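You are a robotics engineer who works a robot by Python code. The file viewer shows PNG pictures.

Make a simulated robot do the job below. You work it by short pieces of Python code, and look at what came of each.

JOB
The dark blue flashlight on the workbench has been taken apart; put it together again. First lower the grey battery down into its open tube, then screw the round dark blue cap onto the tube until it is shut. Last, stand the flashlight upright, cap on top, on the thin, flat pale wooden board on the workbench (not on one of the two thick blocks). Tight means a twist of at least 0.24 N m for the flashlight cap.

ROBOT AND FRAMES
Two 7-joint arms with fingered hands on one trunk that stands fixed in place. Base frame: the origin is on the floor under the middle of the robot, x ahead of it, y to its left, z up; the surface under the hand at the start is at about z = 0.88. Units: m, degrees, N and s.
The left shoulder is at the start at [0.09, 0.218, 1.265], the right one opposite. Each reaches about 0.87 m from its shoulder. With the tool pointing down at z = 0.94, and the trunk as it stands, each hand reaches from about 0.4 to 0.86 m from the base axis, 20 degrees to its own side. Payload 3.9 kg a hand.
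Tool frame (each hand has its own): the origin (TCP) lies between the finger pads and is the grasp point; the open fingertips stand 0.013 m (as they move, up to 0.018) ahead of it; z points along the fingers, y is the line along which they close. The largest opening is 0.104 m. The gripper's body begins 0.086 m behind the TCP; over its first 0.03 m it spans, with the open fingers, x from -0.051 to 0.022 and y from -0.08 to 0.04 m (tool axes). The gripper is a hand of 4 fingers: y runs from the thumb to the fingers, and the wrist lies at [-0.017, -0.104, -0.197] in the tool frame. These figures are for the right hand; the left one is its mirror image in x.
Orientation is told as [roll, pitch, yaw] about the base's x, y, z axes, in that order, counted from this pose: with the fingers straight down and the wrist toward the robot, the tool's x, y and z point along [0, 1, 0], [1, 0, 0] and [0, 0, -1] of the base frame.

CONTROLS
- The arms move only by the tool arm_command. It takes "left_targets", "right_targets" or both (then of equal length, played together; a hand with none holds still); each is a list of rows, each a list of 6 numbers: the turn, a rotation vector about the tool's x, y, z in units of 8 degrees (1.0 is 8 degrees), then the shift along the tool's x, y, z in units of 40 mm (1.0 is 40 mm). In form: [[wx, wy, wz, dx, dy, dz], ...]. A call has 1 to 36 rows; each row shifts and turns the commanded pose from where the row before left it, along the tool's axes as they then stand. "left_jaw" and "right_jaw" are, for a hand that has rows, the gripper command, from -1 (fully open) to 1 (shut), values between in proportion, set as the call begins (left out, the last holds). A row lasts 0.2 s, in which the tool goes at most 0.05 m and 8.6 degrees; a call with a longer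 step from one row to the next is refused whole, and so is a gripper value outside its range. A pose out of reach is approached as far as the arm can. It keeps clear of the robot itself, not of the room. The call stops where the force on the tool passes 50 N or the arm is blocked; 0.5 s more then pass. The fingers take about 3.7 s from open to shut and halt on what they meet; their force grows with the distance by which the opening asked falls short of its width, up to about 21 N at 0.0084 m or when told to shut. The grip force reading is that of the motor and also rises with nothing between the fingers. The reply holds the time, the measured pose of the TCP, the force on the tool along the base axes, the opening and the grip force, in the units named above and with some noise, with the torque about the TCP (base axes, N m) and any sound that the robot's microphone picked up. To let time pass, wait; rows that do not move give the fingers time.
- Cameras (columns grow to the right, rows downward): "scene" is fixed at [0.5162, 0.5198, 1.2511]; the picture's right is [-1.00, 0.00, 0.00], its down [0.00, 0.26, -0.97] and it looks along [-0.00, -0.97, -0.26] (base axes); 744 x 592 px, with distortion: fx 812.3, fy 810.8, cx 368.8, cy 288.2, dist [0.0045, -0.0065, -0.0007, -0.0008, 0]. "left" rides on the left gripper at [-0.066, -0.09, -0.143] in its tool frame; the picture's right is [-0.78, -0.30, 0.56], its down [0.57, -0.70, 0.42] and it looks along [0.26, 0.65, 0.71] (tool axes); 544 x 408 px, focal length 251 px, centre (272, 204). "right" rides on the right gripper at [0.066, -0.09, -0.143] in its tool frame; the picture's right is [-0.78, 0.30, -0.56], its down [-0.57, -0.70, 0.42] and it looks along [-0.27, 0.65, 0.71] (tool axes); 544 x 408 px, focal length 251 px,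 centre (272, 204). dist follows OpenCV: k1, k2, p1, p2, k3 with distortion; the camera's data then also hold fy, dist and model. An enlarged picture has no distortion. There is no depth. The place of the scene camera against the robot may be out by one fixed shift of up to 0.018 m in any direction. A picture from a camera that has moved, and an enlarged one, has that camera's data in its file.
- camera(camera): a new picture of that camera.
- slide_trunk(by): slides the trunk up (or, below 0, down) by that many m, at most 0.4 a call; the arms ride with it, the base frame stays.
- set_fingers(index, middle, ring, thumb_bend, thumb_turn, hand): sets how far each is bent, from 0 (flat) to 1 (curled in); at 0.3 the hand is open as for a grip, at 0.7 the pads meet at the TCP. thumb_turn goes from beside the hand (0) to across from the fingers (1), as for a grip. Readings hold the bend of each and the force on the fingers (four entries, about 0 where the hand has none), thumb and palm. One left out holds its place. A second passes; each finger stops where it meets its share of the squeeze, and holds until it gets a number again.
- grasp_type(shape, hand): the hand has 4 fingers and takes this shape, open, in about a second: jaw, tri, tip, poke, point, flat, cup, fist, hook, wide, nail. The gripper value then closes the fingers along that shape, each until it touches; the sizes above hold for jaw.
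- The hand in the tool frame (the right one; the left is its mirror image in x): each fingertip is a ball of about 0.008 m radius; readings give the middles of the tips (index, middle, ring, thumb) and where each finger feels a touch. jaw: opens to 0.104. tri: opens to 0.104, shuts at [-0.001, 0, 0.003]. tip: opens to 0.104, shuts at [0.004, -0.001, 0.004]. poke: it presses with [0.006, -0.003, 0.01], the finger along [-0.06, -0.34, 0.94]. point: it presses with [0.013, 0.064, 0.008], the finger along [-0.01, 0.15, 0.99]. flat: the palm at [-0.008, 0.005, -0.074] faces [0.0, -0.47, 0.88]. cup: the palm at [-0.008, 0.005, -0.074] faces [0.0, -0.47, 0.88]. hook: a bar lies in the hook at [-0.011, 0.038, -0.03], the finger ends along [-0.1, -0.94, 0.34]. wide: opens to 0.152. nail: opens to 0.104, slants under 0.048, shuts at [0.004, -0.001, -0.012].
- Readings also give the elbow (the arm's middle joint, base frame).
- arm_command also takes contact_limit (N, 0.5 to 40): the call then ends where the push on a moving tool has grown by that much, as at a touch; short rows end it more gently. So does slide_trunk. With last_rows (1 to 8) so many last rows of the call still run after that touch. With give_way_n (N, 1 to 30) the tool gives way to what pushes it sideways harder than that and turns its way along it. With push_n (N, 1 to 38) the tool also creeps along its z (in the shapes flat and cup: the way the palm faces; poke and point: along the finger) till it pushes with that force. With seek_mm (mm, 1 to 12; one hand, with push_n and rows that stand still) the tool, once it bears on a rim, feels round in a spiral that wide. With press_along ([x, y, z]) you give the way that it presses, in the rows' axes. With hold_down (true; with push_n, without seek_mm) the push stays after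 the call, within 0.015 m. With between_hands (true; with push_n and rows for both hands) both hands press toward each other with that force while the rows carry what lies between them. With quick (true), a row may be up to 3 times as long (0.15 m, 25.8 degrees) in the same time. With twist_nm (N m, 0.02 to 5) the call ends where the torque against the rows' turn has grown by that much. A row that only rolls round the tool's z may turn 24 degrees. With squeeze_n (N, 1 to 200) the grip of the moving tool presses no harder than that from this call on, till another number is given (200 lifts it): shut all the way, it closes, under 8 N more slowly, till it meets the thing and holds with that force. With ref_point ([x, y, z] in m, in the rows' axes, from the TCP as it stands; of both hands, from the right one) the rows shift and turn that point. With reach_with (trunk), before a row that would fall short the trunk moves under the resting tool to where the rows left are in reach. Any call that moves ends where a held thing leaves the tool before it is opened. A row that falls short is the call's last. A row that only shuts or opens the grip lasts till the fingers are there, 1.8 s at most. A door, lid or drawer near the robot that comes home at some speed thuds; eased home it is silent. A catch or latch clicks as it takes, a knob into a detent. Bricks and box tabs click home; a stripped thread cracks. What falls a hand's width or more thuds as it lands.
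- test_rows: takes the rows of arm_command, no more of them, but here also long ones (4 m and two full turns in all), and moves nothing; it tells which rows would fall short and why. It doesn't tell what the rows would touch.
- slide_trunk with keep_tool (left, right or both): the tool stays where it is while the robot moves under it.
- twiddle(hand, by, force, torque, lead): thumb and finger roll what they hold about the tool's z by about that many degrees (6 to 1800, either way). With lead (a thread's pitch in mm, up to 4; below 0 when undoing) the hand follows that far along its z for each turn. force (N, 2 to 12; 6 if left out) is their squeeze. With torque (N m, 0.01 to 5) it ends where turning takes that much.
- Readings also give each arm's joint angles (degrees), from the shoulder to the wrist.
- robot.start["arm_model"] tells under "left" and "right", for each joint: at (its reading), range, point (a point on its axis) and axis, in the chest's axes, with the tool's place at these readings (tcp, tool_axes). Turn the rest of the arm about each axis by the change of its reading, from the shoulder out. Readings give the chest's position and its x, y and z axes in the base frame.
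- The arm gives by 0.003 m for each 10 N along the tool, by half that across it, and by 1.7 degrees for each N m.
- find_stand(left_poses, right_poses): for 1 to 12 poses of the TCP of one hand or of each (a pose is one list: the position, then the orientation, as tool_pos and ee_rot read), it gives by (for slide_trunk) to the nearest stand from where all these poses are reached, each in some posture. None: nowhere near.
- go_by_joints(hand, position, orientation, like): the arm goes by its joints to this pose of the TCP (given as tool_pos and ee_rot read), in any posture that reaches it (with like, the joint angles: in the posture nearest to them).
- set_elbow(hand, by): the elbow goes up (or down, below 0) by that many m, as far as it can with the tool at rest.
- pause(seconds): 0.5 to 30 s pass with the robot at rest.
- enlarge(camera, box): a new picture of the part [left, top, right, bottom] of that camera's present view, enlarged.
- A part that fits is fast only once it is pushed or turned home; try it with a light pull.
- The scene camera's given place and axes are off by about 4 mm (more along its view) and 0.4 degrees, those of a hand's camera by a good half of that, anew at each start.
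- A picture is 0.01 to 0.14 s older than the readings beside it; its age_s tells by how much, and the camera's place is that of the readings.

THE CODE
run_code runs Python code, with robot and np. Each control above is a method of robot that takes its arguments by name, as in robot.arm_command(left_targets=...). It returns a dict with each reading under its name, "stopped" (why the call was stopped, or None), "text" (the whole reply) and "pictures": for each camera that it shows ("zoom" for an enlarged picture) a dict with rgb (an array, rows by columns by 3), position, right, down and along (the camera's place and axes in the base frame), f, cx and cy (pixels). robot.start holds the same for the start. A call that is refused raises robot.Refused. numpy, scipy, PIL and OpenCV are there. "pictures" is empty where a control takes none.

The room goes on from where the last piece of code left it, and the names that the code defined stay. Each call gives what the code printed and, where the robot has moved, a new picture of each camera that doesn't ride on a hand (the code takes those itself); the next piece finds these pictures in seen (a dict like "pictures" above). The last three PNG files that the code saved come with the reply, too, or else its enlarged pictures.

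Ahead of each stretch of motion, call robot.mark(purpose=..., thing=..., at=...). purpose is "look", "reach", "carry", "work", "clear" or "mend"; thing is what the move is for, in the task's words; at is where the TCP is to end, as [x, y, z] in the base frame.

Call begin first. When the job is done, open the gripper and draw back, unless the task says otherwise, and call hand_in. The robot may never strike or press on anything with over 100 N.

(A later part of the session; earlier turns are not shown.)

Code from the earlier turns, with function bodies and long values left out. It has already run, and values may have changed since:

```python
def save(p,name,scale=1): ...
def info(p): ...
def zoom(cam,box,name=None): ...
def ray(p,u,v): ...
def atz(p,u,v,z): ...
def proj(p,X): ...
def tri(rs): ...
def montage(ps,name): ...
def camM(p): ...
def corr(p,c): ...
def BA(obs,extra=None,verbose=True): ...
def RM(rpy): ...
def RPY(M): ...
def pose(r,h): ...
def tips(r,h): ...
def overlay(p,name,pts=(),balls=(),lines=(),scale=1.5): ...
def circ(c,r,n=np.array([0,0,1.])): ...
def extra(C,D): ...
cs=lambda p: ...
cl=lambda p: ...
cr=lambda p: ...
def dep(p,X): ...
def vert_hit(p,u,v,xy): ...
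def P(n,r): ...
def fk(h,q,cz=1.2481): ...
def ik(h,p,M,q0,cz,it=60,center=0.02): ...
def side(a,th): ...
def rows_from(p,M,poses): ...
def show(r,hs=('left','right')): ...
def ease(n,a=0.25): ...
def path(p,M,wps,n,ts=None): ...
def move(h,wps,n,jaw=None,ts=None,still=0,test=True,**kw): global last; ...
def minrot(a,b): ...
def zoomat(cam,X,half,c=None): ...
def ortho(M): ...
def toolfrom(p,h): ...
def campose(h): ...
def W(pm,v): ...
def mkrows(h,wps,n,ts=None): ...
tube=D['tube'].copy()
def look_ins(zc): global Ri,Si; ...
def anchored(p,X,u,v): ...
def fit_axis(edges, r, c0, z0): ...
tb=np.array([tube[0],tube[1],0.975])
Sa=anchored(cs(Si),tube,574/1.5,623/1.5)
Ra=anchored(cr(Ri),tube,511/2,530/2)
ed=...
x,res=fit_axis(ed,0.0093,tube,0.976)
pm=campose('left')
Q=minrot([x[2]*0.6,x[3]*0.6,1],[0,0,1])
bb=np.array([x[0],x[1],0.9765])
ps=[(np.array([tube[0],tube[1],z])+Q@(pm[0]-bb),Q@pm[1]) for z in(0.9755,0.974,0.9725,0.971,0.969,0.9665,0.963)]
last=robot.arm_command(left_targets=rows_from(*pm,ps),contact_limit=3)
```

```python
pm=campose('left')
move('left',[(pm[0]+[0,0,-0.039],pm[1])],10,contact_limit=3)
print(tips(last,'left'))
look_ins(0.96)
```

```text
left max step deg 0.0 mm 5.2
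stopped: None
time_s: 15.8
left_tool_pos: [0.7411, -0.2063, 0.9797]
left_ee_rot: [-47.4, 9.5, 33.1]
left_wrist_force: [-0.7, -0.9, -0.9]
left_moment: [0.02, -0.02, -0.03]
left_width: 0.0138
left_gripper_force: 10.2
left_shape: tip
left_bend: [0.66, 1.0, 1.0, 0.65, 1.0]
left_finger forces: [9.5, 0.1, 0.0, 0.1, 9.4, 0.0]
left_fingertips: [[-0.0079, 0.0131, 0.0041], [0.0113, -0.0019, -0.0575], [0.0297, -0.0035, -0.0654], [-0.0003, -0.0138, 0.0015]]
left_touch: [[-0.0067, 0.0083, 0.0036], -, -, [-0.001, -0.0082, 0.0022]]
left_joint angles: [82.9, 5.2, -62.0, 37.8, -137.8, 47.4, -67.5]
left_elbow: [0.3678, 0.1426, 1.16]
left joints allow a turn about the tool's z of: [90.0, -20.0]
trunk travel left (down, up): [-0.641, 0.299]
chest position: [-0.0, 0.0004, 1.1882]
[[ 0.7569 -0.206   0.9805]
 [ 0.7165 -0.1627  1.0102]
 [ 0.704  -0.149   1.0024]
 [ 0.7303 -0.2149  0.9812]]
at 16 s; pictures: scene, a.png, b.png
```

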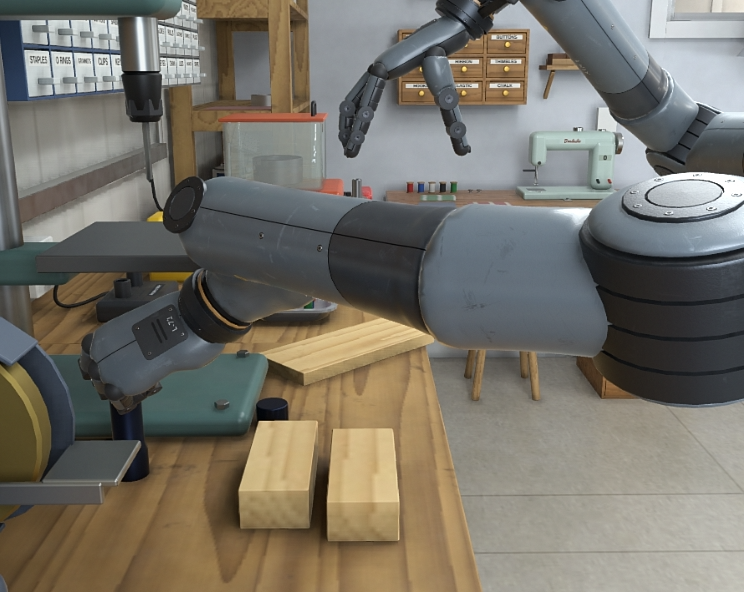

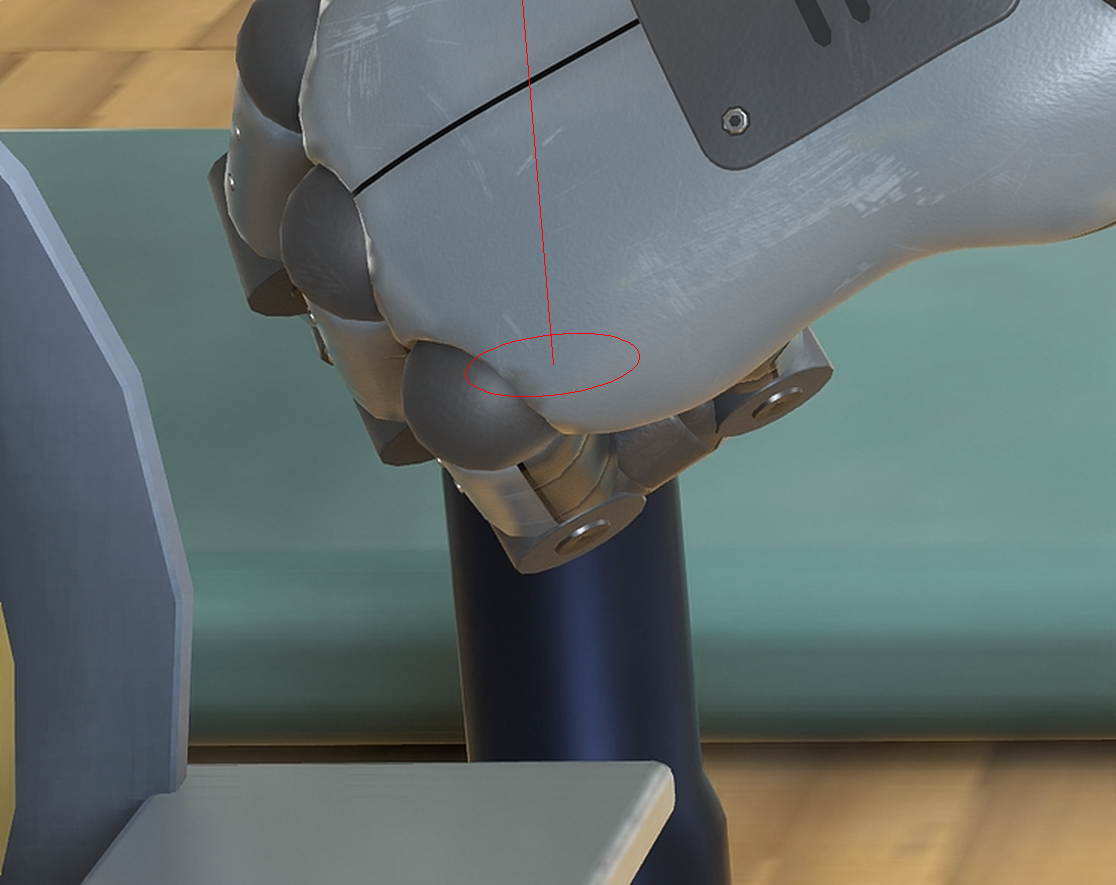

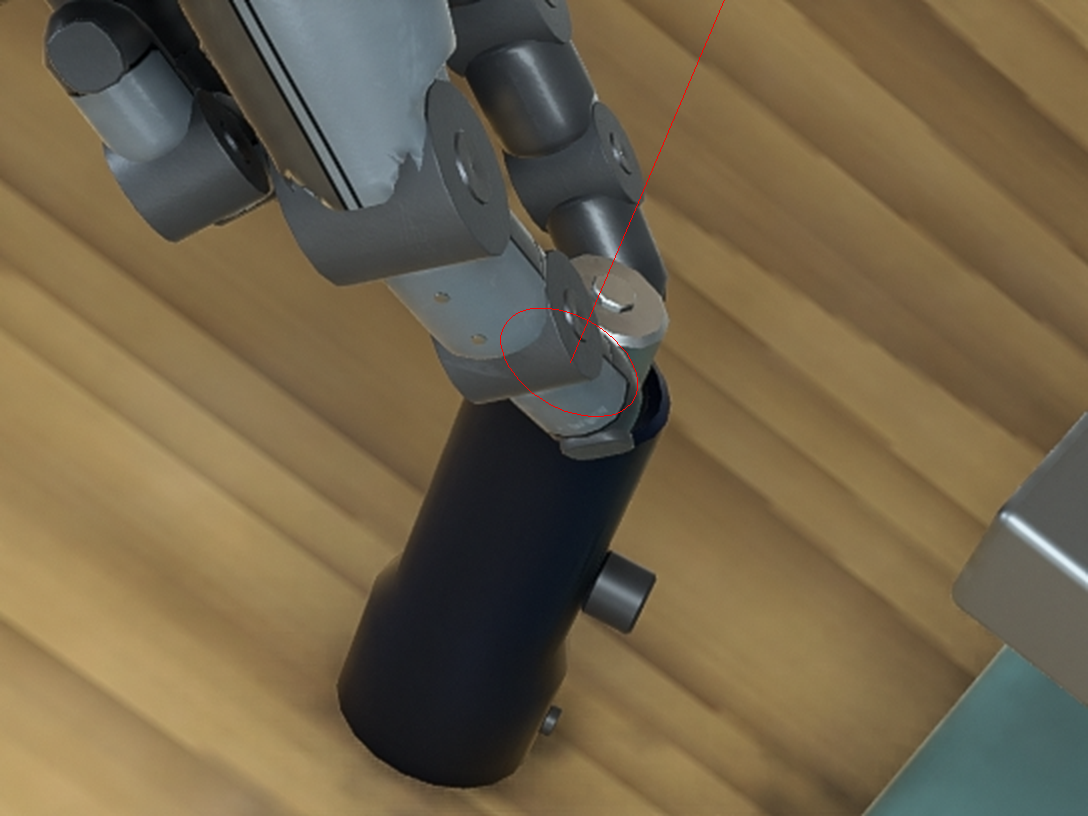

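```python
pm=campose('left');e=pm[0]+[-0.003,0.008,0.022]
robot.mark(purpose='clear',thing='grey battery',at=[float(v) for v in e])
rows=[[0.]*6]*4+rows_from(*pm,path(*pm,[(e,pm[1])],4))
last=robot.arm_command(left_targets=rows,left_jaw=-0.1);show(last,['left'])
look_ins(0.96)
Li=zoomat('left',tube,45);overlay(cl(Li),'c.png',lines=[circ(tube,0.0107)],scale=2)
```

```text
stopped: None
time_s: 19.0
left_tool_pos: [0.7373, -0.1975, 1.0027]
left_ee_rot: [-47.4, 9.5, 33.1]
left_wrist_force: [0.1, 0.2, -0.4]
left_moment: [-0.01, -0.02, 0.02]
left_width: 0.0554
left_gripper_force: 0.0
left_shape: tip
left_bend: [0.49, 0.93, 0.95, 0.49, 1.0]
left_finger forces: [0.1, 0.0, 0.0, 0.0, 0.0, 0.0]
left_fingertips: [[-0.0107, 0.0351, 0.004], [0.0112, -0.004, -0.0453], [0.0299, -0.0075, -0.0544], [-0.0005, -0.0369, 0.0032]]
left_joint angles: [83.6, 9.0, -62.0, 43.7, -136.8, 50.6, -66.5]
left_elbow: [0.3751, 0.1606, 1.1669]
left joints allow a turn about the tool's z of: [100.0, -30.0]
trunk travel left (down, up): [-0.641, 0.299]
chest position: [-0.0001, 0.0006, 1.1882]
at 19 s; pictures: scene, a.png, b.png, c.png
```

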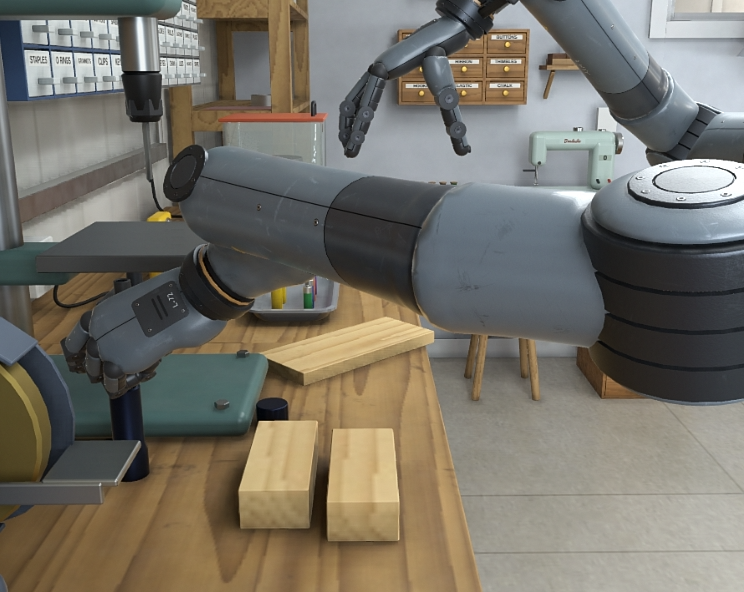

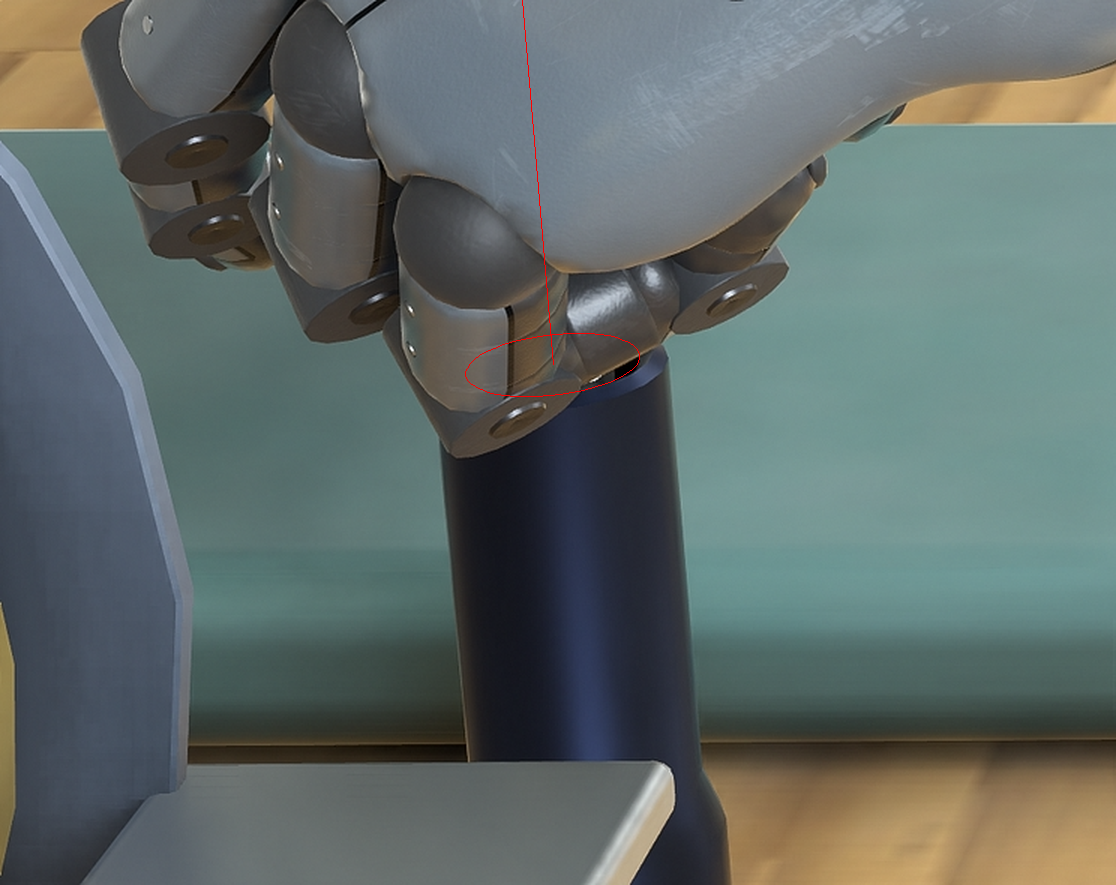

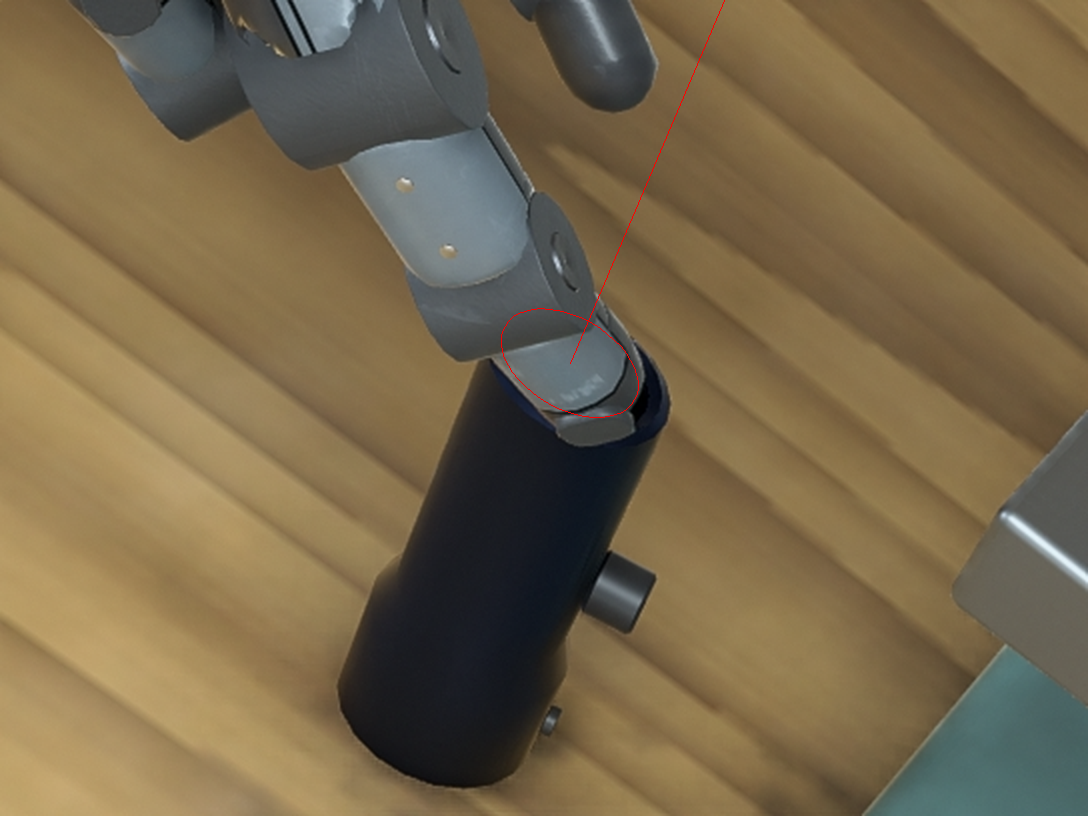

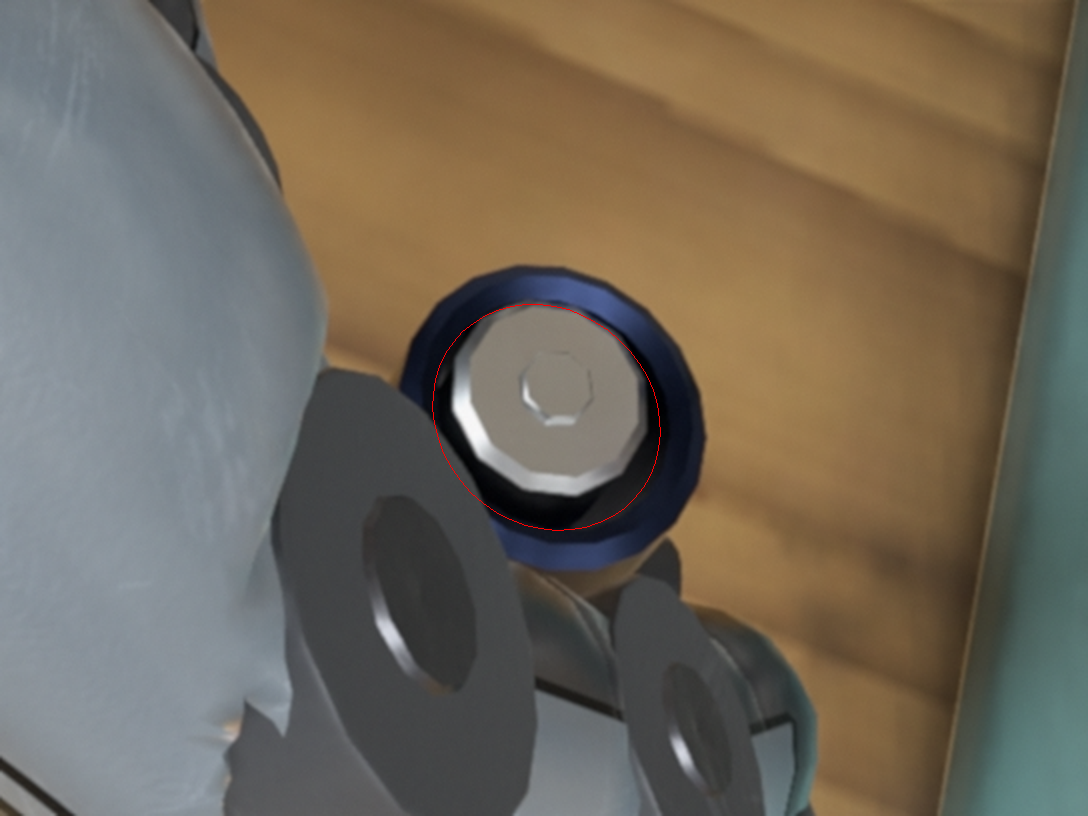

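```python
robot.mark(purpose='reach',thing='flashlight tube',at=[0.742,-0.205,0.92])
last=robot.grasp_type(shape='tri',hand='left');show(last,['left'])
q=last['left_joint angles'];xx,Rr,pts,axs=fk('left',q,last['chest position'][2]);print(xx,pts,axs)
Sw=zoom('scene',[20,110,420,430])
overlay(cs(Sw),'a.png',pts=list(pts[3:]),lines=[[pts[i]-0.1*axs[i],pts[i]+0.1*axs[i]] for i in(5,6)]+[[pts[4],pts[4]-0.35*axs[4]]])
Rw=zoom('right',[0,0,260,195]);overlay(cr(Rw),'b.png',pts=list(pts[5:]),lines=[[pts[i]-0.1*axs[i],pts[i]+0.1*axs[i]] for i in(5,6)],scale=2)
Ri=zoomat('right',tube,36);overlay(cr(Ri),'c.png',scale=2)
```

```text
stopped: None
time_s: 19.9
left_tool_pos: [0.7372, -0.198, 1.0024]
left_ee_rot: [-47.4, 9.5, 33.1]
left_wrist_force: [-0.6, -1.1, 0.3]
left_moment: [0.0, 0.01, 0.03]
left_width: 0.1019
left_gripper_force: 0.1
left_shape: tri
left_bend: [0.31, 0.33, 0.95, 0.3, 0.97]
left_finger forces: [0.1, 0.1, 0.0, 0.0, 0.0, 0.0]
left_fingertips: [[-0.0119, 0.058, 0.0032], [0.0109, 0.0562, 0.0053], [0.0299, -0.0075, -0.0544], [0.0005, -0.0598, 0.001]]
left_joint angles: [83.6, 8.9, -62.0, 43.6, -136.7, 50.6, -66.6]
left_elbow: [0.3693, 0.1599, 1.1678]
trunk travel left (down, up): [-0.641, 0.299]
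chest position: [-0.0001, 0.0004, 1.1882]
[ 0.736  -0.199   1.0033] [[ 0.0698  0.1537  1.1883]
 [ 0.0902  0.2178  1.2057]
 [ 0.1755  0.2087  1.1929]
 [ 0.3723  0.1584  1.1689]
 [ 0.4662  0.0955  1.165 ]
 [ 0.5812 -0.1135  1.1394]
 [ 0.6221 -0.1254  1.1047]] [[ 0.0001 -0.9554 -0.2954]
 [ 0.1113 -0.2936  0.9494]
 [-0.9834  0.1051  0.1478]
 [-0.1656 -0.1869 -0.9683]
 [-0.661   0.7497 -0.0317]
 [ 0.6225  0.5714  0.5349]
 [-0.7434  0.2178  0.6324]]
at 20 s; pictures: scene, a.png, b.png, c.png
```

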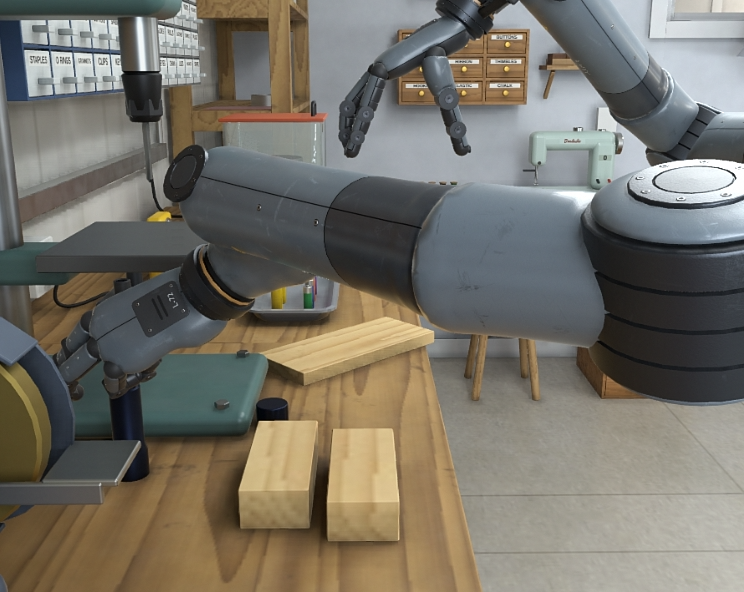

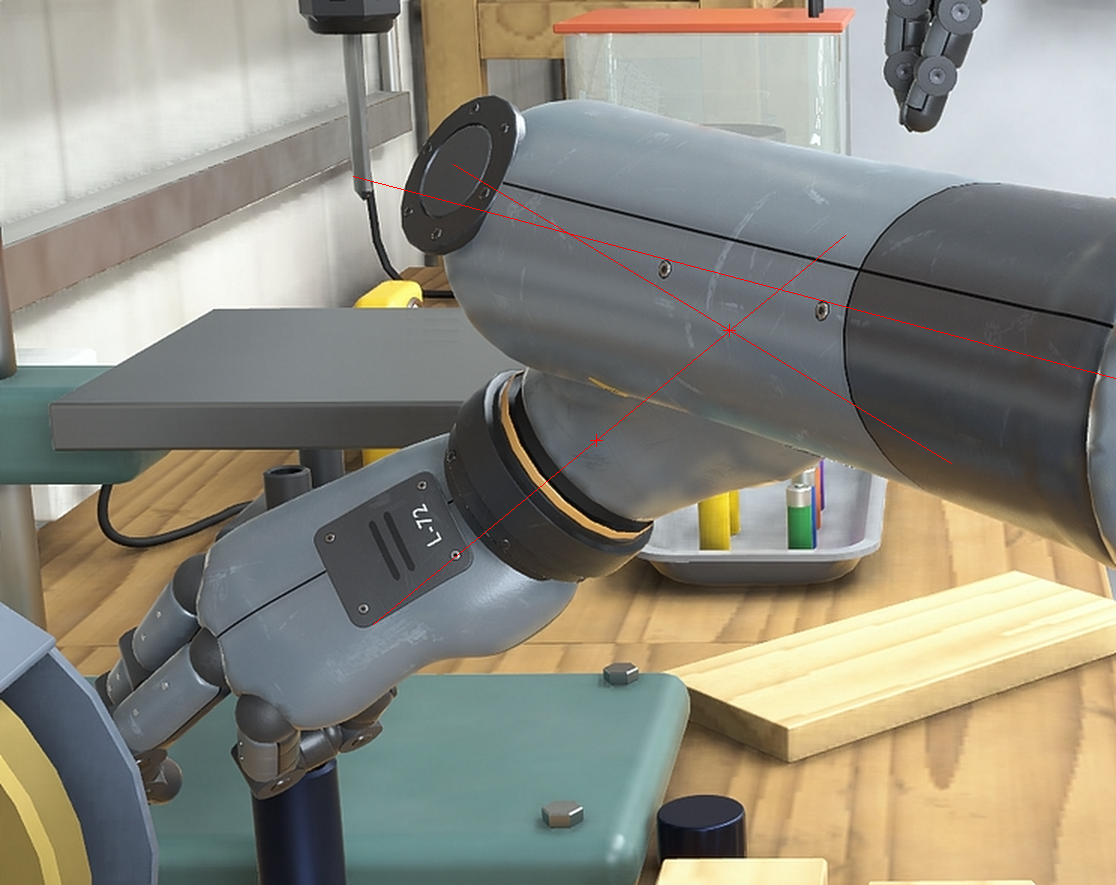

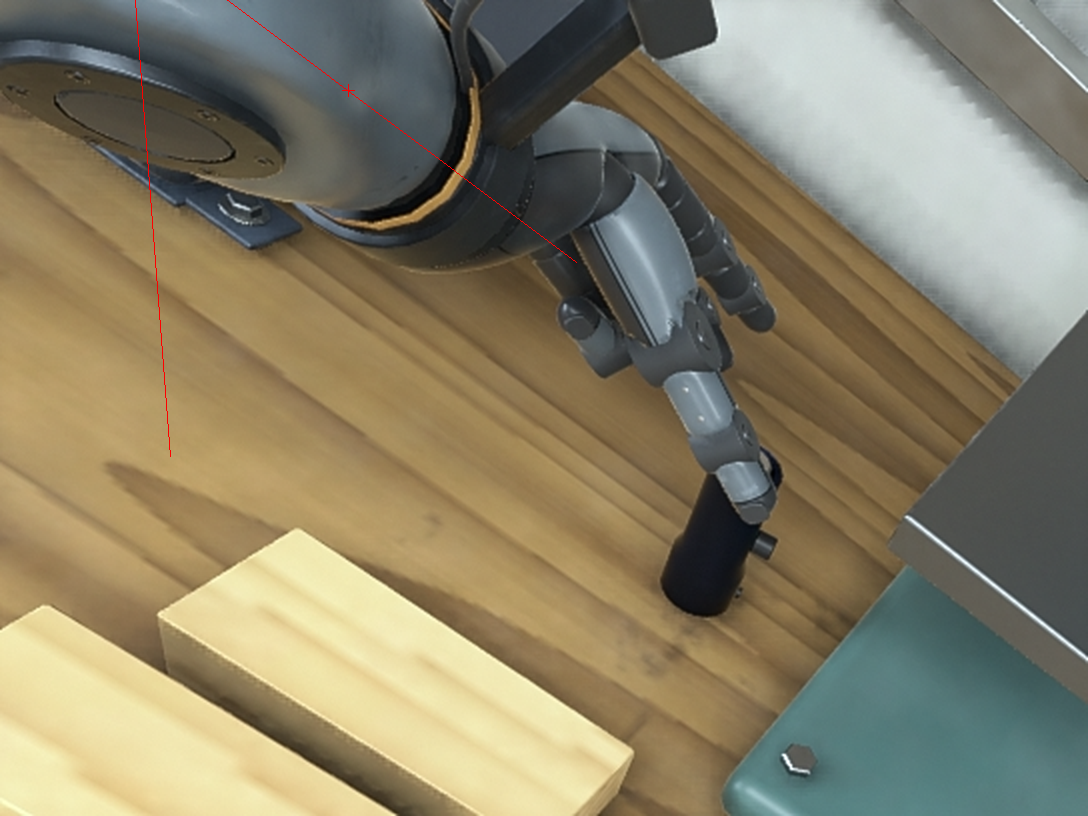

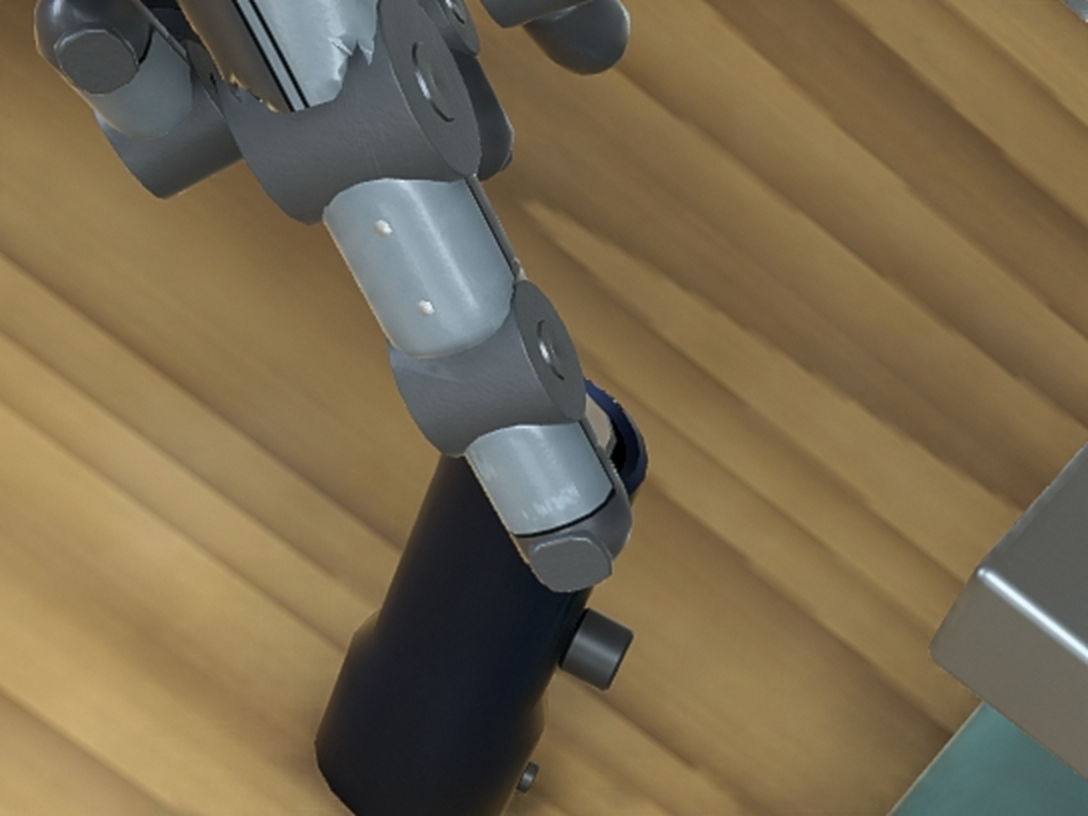

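```python
def seg(a,b,r,name,r2=None):
    a=np.array(a,float);b=np.array(b,float);n=max(2,int(np.linalg.norm(b-a)/(0.6*r))+2);r2=r if r2 is None else r2
    return [(a+(b-a)*t,r+(r2-r)*t,name) for t in np.linspace(0,1,n)]
def hand_spheres(h,w):
    yt=w/2+0.008;k=(yt-0.008)/0.052;s=[]
    li=lambda a,b:np.array(a)+(np.array(b)-np.array(a))*k
    ch={'index':[[0.012,0.033,-0.077],li([0.011,0.027,-0.032],[0.012,0.048,-0.035]),li([0.008,0.016,-0.008],[0.012,0.055,-0.011]),li([0.007,0.008,0.004],[0.012,0.06,0.003])],
        'middle':[[-0.011,0.036,-0.076],li([-0.011,0.036,-0.028],[-0.011,0.067,-0.039]),li([-0.011,0.020,-0.005],[-0.011,0.068,-0.010]),li([-0.011,0.008,0.004],[-0.011,0.06,0.004])],
        'ring':[[-0.036,0.033,-0.079],[-0.035,0.028,-0.034],[-0.033,0.001,-0.040],[-0.03,-0.007,-0.054]],
        'thumb':[[0.003,-0.027,-0.092],li([0.001,-0.03,-0.048],[0.001,-0.041,-0.051]),li([0,-0.02,-0.015],[0,-0.053,-0.018]),li([0,-0.009,0.003],[0,-0.06,0.001])]}
    for n,c in ch.items():
        if n=='thumb': s+=seg(c[0],c[1],0.017,n,0.015)+seg(c[1],c[2],0.011,n)+seg(c[2],c[3],0.011,n,0.008)
        else: s+=seg(c[0],c[1],0.011,n)+seg(c[1],c[2],0.0105,n)+seg(c[2],c[3],0.0105,n,0.008)
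    for xx in(0.006,-0.014,-0.035): s+=seg([xx,-0.05,-0.118],[xx,0.024,-0.084],0.017,'palm')
    ax=np.array([0,0.602,0.7985])
    for p in circ([-0.017,-0.058,-0.136],0.026,ax)[:-1:4]: s.append((p,0.016,'flange'))
    s+=seg([0.015,-0.07,-0.14],[0.06,-0.095,-0.15],0.015,'cam');s.append((np.array([0.069,-0.097,-0.151]),0.028,'cam'))
    s+=seg([-0.017,-0.104,-0.197],[-0.017,-0.072,-0.155],0.037,'wrist')
    if h=='left': s=[(p*[-1,1,1],r,n) for p,r,n in s]
    return s
def body(h,p,M,q,cz,w):
    s=[(p+M@c,r,n) for c,r,n in hand_spheres(h,w)]
    _,_,pts,axs=fk(h,q,cz);a6=axs[5]*(1 if h=='left' else -1)
    s+=seg(pts[5]-0.005*a6,pts[5]+0.072*a6,0.04,'housing')+seg(pts[5]+0.0615*a6,pts[4],0.042,'fore',0.05)+seg(pts[4],pts[3],0.055,'elbow',0.065)
    return np.array([c for c,_,_ in s]),np.array([r for _,r,_ in s]),[n for _,_,n in s]
BOX={'bench':([0.428,-1.5,0.8],[1.0,1,0.880]),'A':([0.565,-0.246,0.88],[0.625,-0.106,0.918]),'B':([0.49,-0.227,0.88],[0.55,-0.086,0.918]),
'dbase':([0.6405,-0.476,0.88],[0.95,-0.279,0.911]),'dtable':([0.656,-0.474,1.063],[0.846,-0.284,1.080]),'dhead':([0.70,-0.43,1.30],[0.98,-0.325,1.45]),'chuck':([0.73,-0.40,1.14],[0.772,-0.358,1.31]),
'rest':([0.681,-0.034,0.985],[0.73,0.03,1.0]),'guard':([0.715,-0.034,0.92],[0.89,0.25,1.10]),'gbase':([0.73,0.0,0.88],[0.88,0.2,0.95])}
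def envclear(B,top=4):
    C,r,n=B;out=[]
    for k,(lo,hi) in BOX.items():
        d=np.linalg.norm(C-np.clip(C,lo,hi),axis=1)-r;i=d.argmin();out.append((round(float(d[i])*1000),k,n[i]))
    return sorted(out)[:top]
def pairclear(A,B,top=3):
    d=np.linalg.norm(A[0][:,None]-B[0][None],axis=2)-A[1][:,None]-B[1][None];o={}
    for i,j in zip(*np.unravel_index(np.argsort(d,axis=None)[:1500],d.shape)): o.setdefault((A[2][i],B[2][j]),round(float(d[i,j])*1000))
    return list(o.items())[:top]
cz=1.188;q0=last['left_joint angles'];ct=np.array([0.0005,0,0.004])
for a in(-66,-74,-82):
  for th in(22,27,32):
    M=side(a,th);p=np.array([tube[0],tube[1],0.921])-M@ct
    q,e,pts=ik('left',p,M,q0,cz,center=0.005);print(a,th,np.round(q),round(e,4),envclear(body('left',p,M,q,cz,0.05)))
```

```text
-66 22 [  95.   -0. -120.   43. -162.   26.   22.] 0.0292 [(1, 'A', 'flange'), (12, 'bench', 'ring'), (20, 'B', 'housing'), (49, 'rest', 'flange')]
-66 27 [  80.    8.  -83.   44. -162.   25.  -28.] 0.0044 [(13, 'A', 'flange'), (17, 'bench', 'ring'), (38, 'B', 'housing'), (48, 'rest', 'flange')]
-66 32 [  75.    7.  -70.   42. -157.   28.  -52.] 0.0 [(21, 'bench', 'ring'), (24, 'A', 'flange'), (51, 'rest', 'flange'), (52, 'dbase', 'thumb')]
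-74 22 [  69.    8.  -64.   37. -153.    9.  -62.] 0.0 [(8, 'A', 'flange'), (12, 'bench', 'ring'), (15, 'rest', 'housing'), (37, 'B', 'housing')]
-74 27 [  72.    8.  -68.   37. -142.   12.  -70.] 0.0 [(17, 'A', 'flange'), (17, 'bench', 'ring'), (18, 'rest', 'fore'), (38, 'guard', 'housing')]
-74 32 [  74.    8.  -69.   36. -134.   16.  -79.] 0.0 [(21, 'bench', 'ring'), (22, 'rest', 'fore'), (27, 'A', 'flange'), (35, 'guard', 'housing')]
-82 22 [  87.    2. -119.   23. -114.  -12.  -44.] 0.0 [(5, 'rest', 'fore'), (12, 'bench', 'ring'), (21, 'A', 'flange'), (23, 'guard', 'housing')]
-82 27 [  62.   -1.  -47.   25.  -72.   10. -170.] 0.0001 [(10, 'rest', 'wrist'), (17, 'bench', 'ring'), (28, 'guard', 'flange'), (29, 'A', 'flange')]
-82 32 [  66.    2.  -55.   25.  -87.   13. -148.] 0.0 [(5, 'rest', 'housing'), (21, 'bench', 'ring'), (32, 'guard', 'flange'), (37, 'A', 'flange')]
at 20 s; pictures: none, as the robot has not moved
```

```python
def sim(h,poses,q,cz,w,other=None,center=0.0,every=1,pr=True):
    for i,(p,M) in enumerate(poses):
        q,e,pts=ik(h,np.array(p),M,q,cz,it=20,center=center)
        if pr and(i%every==0 or i==len(poses)-1):
            B=body(h,np.array(p),M,q,cz,w);print(i,np.round(p,3),np.round(q),round(e,4),envclear(B,3),pairclear(B,other,1) if other else '')
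    return q
pm=campose('left')
for a,th in((-70,28),(-73,28),(-70,25)):
    M=side(a,th);p=np.array([tube[0],tube[1],0.921])-M@ct;print(a,th)
    qt=sim('left',path(*pm,[(p,M)],8),q0,cz,0.05,every=4)
for th in(25,28,32):
  for a,wk in((-90,[0.52,-0.13]),(-105,[0.52,-0.13])):
    M=side(a,th);dzw=0.05;p=np.array([wk[0],wk[1],0.921+dzw])-M@ct
    Mt=side(-70,th);ptb=np.array([tube[0],tube[1],0.921])-Mt@ct
    ql=sim('left',path(*pm,[(ptb,Mt),(p,M)],20),q0,cz,0.025,pr=False);BL=body('left',p,M,ql,cz,0.025);print('th',th,'a',a,np.round(ql),envclear(BL))
    qr=last['right_joint angles'];pr_=campose('right')
    for psi in range(-30,181,30):
        P2=np.array([wk[0],wk[1],0.9695+dzw]);M2=RM([0,0,psi]);qr=sim('right',path(*pr_,[(P2,M2)],5),qr,cz,0.04,center=0.02,pr=False);pr_=(P2,M2)
        print('   ',psi,np.round(qr),pairclear(body('right',P2,M2,qr,cz,0.048),BL))
```

```text
95 ] [  76.   10.  -66.   45. -148.   31.  -61.] 0.0 [(46, 'bench', 'ring'), (47, 'rest', 'flange'), (54, 'guard', 'housing')] 
7 [ 0.742 -0.205  0.923] [  72.    8.  -66.   42. -157.   20.  -56.] 0.0 [(16, 'A', 'flange'), (17, 'bench', 'ring'), (38, 'rest', 'fore')] 
-73 28
0 [ 0.738 -0.198  1.   ] [  83.    9.  -62.   44. -137.   49.  -67.] 0.0 [(59, 'guard', 'palm'), (64, 'rest', 'palm'), (80, 'dtable', 'thumb')] 
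4 [ 0.741 -0.203  0.95 ] [  75.   10.  -65.   44. -144.   29.  -66.] 0.0 [(42, 'rest', 'flange'), (46, 'bench', 'ring'), (47, 'guard', 'housing')] 
7 [ 0.742 -0.205  0.923] [  72.    8.  -67.   38. -146.   15.  -68.] 0.0 [(17, 'bench', 'ring'), (18, 'A', 'flange'), (23, 'rest', 'fore')] 
-70 25
0 [ 0.738 -0.198  1.   ] [  83.    9.  -62.   44. -137.   49.  -66.] 0.0 [(59, 'guard', 'palm'), (64, 'rest', 'palm'), (80, 'dtable', 'thumb')] 
4 [ 0.741 -0.202  0.95 ] [  75.   11.  -66.   46. -150.   30.  -57.] 0.0 [(44, 'bench', 'ring'), (46, 'rest', 'flange'), (52, 'A', 'flange')] 
7 [ 0.742 -0.205  0.923] [  70.    8.  -64.   43. -162.   18.  -51.] 0.0086 [(9, 'A', 'flange'), (15, 'bench', 'ring'), (36, 'rest', 'fore')] 
th 25 a -90 [  57.   49.  -66.  110. -155.   26.  -55.] [(27, 'B', 'ring'), (37, 'A', 'ring'), (65, 'bench', 'ring'), (115, 'rest', 'middle')]
    -30 [  58.   57.  -56.  131.   45. -109.  104.] [(('thumb', 'thumb'), 15), (('index', 'index'), 17), (('middle', 'index'), 26)]
    0 [ 54.  70. -53. 136.  49. -84.  77.] [(('index', 'index'), 7), (('middle', 'index'), 18), (('thumb', 'thumb'), 23)]
    30 [ 51.  78. -49. 134.  64. -62.  43.] [(('index', 'index'), 2), (('middle', 'index'), 9), (('index', 'palm'), 26)]
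    60 [ 53.  77. -45. 125.  92. -58.  -1.] [(('middle', 'index'), 1), (('index', 'index'), 10), (('index', 'palm'), 20)]
    90 [ 56.  69. -43. 112. 111. -72. -39.] [(('middle', 'index'), 7), (('middle', 'palm'), 12), (('index', 'thumb'), 12)]
    120 [ 62.  58. -44.  98. 118. -92. -66.] [(('index', 'thumb'), 10), (('middle', 'thumb'), 11), (('middle', 'palm'), 19)]
    150 [  69.   50.  -49.   88.  120. -109.  -90.] [(('middle', 'thumb'), 9), (('index', 'thumb'), 18), (('thumb', 'index'), 22)]
    180 [  86.   48.  -71.   83.  126. -113. -120.] [(('thumb', 'index'), 14), (('middle', 'thumb'), 16), (('index', 'thumb'), 26)]
th 25 a -105 [  81.   50.  -92.   98. -137.   -2.  -60.] [(28, 'B', 'ring'), (30, 'A', 'ring'), (65, 'bench', 'ring'), (97, 'rest', 'ring')]
    -30 [  58.   57.  -56.  131.   45. -109.  104.] [(('index', 'index'), 12), (('thumb', 'thumb'), 19), (('cam', 'cam'), 21)]
    0 [ 54.  70. -53. 136.  49. -84.  77.] [(('index', 'index'), 3), (('middle', 'index'), 14), (('thumb', 'thumb'), 27)]
    30 [ 51.  78. -49. 134.  64. -62.  43.] [(('middle', 'index'), 4), (('index', 'index'), 4), (('index', 'palm'), 21)]
    60 [ 53.  77. -45. 125.  92. -58.  -1.] [(('middle', 'index'), 2), (('middle', 'palm'), 14), (('index', 'index'), 17)]
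    90 [ 56.  69. -43. 112. 111. -72. -39.] [(('index', 'thumb'), 9), (('middle', 'index'), 14), (('middle', 'palm'), 14)]
    120 [ 62.  58. -44.  98. 118. -92. -66.] [(('middle', 'thumb'), 8), (('index', 'thumb'), 14), (('ring', 'palm'), 25)]
    150 [  69.   50.  -49.   88.  120. -109.  -90.] [(('middle', 'thumb'), 12), (('thumb', 'index'), 18), (('index', 'thumb'), 22)]
    180 [  86.   48.  -71.   83.  126. -113. -120.] [(('thumb', 'index'), 9), (('middle', 'thumb'), 20), (('index', 'thumb'), 31)]
th 28 a -90 [  58.   48.  -66.  110. -151.   28.  -60.] [(30, 'B', 'ring'), (40, 'A', 'ring'), (67, 'bench', 'ring'), (116, 'rest', 'middle')]
    -30 [  58.   57.  -56.  131.   45. -109.  104.] [(('thumb', 'thumb'), 13), (('index', 'index'), 16), (('cam', 'cam'), 25)]
    0 [ 54.  70. -53. 136.  49. -84.  77.] [(('index', 'index'), 6), (('middle', 'index'), 17), (('cam', 'cam'), 18)]
    30 [ 51.  78. -49. 134.  64. -62.  43.] [(('index', 'index'), 0), (('middle', 'index'), 7), (('index', 'palm'), 23)]
    60 [ 53.  77. -45. 125.  92. -58.  -1.] [(('middle', 'index'), -1), (('index', 'index'), 8), (('index', 'palm'), 17)]
    90 [ 56.  69. -43. 112. 111. -72. -39.] [(('middle', 'index'), 6), (('middle', 'palm'), 9), (('index', 'thumb'), 10)]
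    120 [ 62.  58. -44.  98. 118. -92. -66.] [(('middle', 'thumb'), 8), (('index', 'thumb'), 8), (('middle', 'palm'), 16)]
    150 [  69.   50.  -49.   88.  120. -109.  -90.] [(('middle', 'thumb'), 6), (('index', 'thumb'), 16), (('thumb', 'index'), 21)]
    180 [  86.   48.  -71.   83.  126. -113. -120.] [(('thumb', 'index'), 12), (('middle', 'thumb'), 14), (('index', 'thumb'), 25)]
th 28 a -105 [  86.   50.  -97.   97. -123.   -3.  -73.] [(31, 'B', 'ring'), (33, 'A', 'ring'), (67, 'bench', 'ring'), (96, 'rest', 'ring')]
    -30 [  58.   57.  -56.  131.   45. -109.  104.] [(('index', 'index'), 11), (('cam', 'cam'), 14), (('thumb', 'thumb'), 17)]
    0 [ 54.  70. -53. 136.  49. -84.  77.] [(('index', 'index'), 1), (('middle', 'index'), 12), (('index', 'middle'), 26)]
    30 [ 51.  78. -49. 134.  64. -62.  43.] [(('middle', 'index'), 2), (('index', 'index'), 3), (('index', 'palm'), 18)]
    60 [ 53.  77. -45. 125.  92. -58.  -1.] [(('middle', 'index'), 0), (('middle', 'palm'), 10), (('index', 'thumb'), 16)]
    90 [ 56.  69. -43. 112. 111. -72. -39.] [(('index', 'thumb'), 7), (('middle', 'palm'), 11), (('middle', 'index'), 13)]
    120 [ 62.  58. -44.  98. 118. -92. -66.] [(('middle', 'thumb'), 5), (('index', 'thumb'), 12), (('ring', 'palm'), 21)]
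    150 [  69.   50.  -49.   88.  120. -109.  -90.] [(('middle', 'thumb'), 10), (('thumb', 'index'), 17), (('index', 'thumb'), 21)]
    180 [  86.   48.  -71.   83.  126. -113. -120.] [(('thumb', 'index'), 7), (('middle', 'thumb'), 19), (('thumb', 'middle'), 30)]
th 32 a -90 [  59.   48.  -65.  109. -147.   32.  -66.] [(33, 'B', 'ring'), (41, 'A', 'middle'), (71, 'bench', 'ring'), (116, 'rest', 'middle')]
    -30 [  58.   57.  -56.  131.   45. -109.  104.] [(('thumb', 'thumb'), 10), (('index', 'index'), 14), (('cam', 'cam'), 21)]
    0 [ 54.  70. -53. 136.  49. -84.  77.] [(('index', 'index'), 3), (('cam', 'cam'), 8), (('middle', 'index'), 16)]
    30 [ 51.  78. -49. 134.  64. -62.  43.] [(('index', 'index'), -3), (('middle', 'index'), 5), (('index', 'palm'), 19)]
    60 [ 53.  77. -45. 125.  92. -58.  -1.] [(('middle', 'index'), -3), (('index', 'index'), 7), (('index', 'palm'), 13)]
    90 [ 56.  69. -43. 112. 111. -72. -39.] [(('middle', 'index'), 4), (('middle', 'palm'), 4), (('index', 'thumb'), 8)]
    120 [ 62.  58. -44.  98. 118. -92. -66.] [(('middle', 'thumb'), 4), (('index', 'thumb'), 5), (('middle', 'palm'), 12)]
    150 [  69.   50.  -49.   88.  120. -109.  -90.] [(('middle', 'thumb'), 3), (('index', 'thumb'), 14), (('ring', 'palm'), 16)]
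    180 [  86.   48.  -71.   83.  126. -113. -120.] [(('thumb', 'index'), 10), (('middle', 'thumb'), 12), (('ring', 'thumb'), 22)]
th 32 a -105 [  68.   50.  -81.   96.  -85.    9. -127.] [(34, 'B', 'ring'), (37, 'A', 'ring'), (71, 'bench', 'ring'), (97, 'rest', 'ring')]
    -30 [  58.   57.  -56.  131.   45. -109.  104.] [(('cam', 'cam'), 6), (('index', 'index'), 9), (('thumb', 'thumb'), 15)]
    0 [ 54.  70. -53. 136.  49. -84.  77.] [(('index', 'index'), -1), (('middle', 'index'), 10), (('index', 'middle'), 23)]
    30 [ 51.  78. -49. 134.  64. -62.  43.] [(('middle', 'index'), -1), (('index', 'index'), 0), (('index', 'palm'), 14)]
    60 [ 53.  77. -45. 125.  92. -58.  -1.] [(('middle', 'index'), -3), (('middle', 'palm'), 6), (('index', 'thumb'), 14)]
    90 [ 56.  69. -43. 112. 111. -72. -39.] [(('index', 'thumb'), 4), (('middle', 'palm'), 6), (('middle', 'thumb'), 11)]
    120 [ 62.  58. -44.  98. 118. -92. -66.] [(('middle', 'thumb'), 1), (('index', 'thumb'), 9), (('ring', 'palm'), 14)]
    150 [  69.   50.  -49.   88.  120. -109.  -90.] [(('middle', 'thumb'), 7), (('thumb', 'index'), 16), (('index', 'thumb'), 19)]
    180 [  86.   48.  -71.   83.  126. -113. -120.] [(('thumb', 'index'), 5), (('middle', 'thumb'), 17), (('ring', 'thumb'), 27)]
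at 20 s; pictures: none, as the robot has not moved
```

```python
ct=np.array([0.0005,-0.0005,0.0035]);Mt=side(-71,27.5);pt=np.array([tube[0],tube[1],0.9213])-Mt@ct
move('left',[(pt,Mt)],11,jaw=0.12)
pm=campose('left');T=W(pm,last['left_fingertips']);print(T)
print(envclear(body('left',*pm,last['left_joint angles'],last['chest position'][2],0.046)))
Li=zoomat('left',tube-[0,0,0.025],65);overlay(cl(Li),'a.png',lines=[circ(tube,0.0107),circ(tube-[0,0,0.001],0.0143),[tube,tube-[0,0,0.05]]],balls=[(t,0.008) for t in T[[0,1,3]]],scale=2)
Ri=zoomat('right',tube-[0,0,0.04],40);overlay(cr(Ri),'b.png',scale=2)
Si=zoomat('scene',tube-[0,0,0.02],60);overlay(cs(Si),'c.png',lines=[circ(tube,0.0107)])
```

```text
left max step deg 2.7 mm 9.7
stopped: None
time_s: 22.5
left_tool_pos: [0.7441, -0.2065, 0.9224]
left_ee_rot: [-62.8, 0.3, 18.8]
left_wrist_force: [-0.4, 1.0, -1.2]
left_moment: [0.01, -0.03, -0.03]
left_width: 0.0453
left_gripper_force: 0.1
left_shape: tri
left_bend: [0.52, 0.52, 0.95, 0.53, 1.0]
left_finger forces: [0.0, 0.0, 0.0, 0.0, 0.0, 0.1]
left_fingertips: [[-0.0101, 0.0306, 0.0041], [0.0115, 0.0316, 0.0041], [0.0299, -0.0075, -0.0544], [-0.0004, -0.0324, 0.0036]]
left_joint angles: [72.0, 8.2, -66.4, 40.1, -154.0, 17.1, -58.5]
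left_elbow: [0.3619, 0.1719, 1.1079]
left joints allow a turn about the tool's z of: [40.0, -50.0]
trunk travel left (down, up): [-0.641, 0.299]
chest position: [-0.0001, 0.0004, 1.1882]
[[ 0.7748 -0.2024  0.93  ]
 [ 0.7725 -0.1927  0.9108]
 [ 0.716  -0.1481  0.9214]
 [ 0.7136 -0.2181  0.9219]]
[(15, 'A', 'flange'), (16, 'bench', 'ring'), (31, 'rest', 'fore'), (46, 'B', 'housing')]
at 23 s; pictures: scene, a.png, b.png, c.png
```

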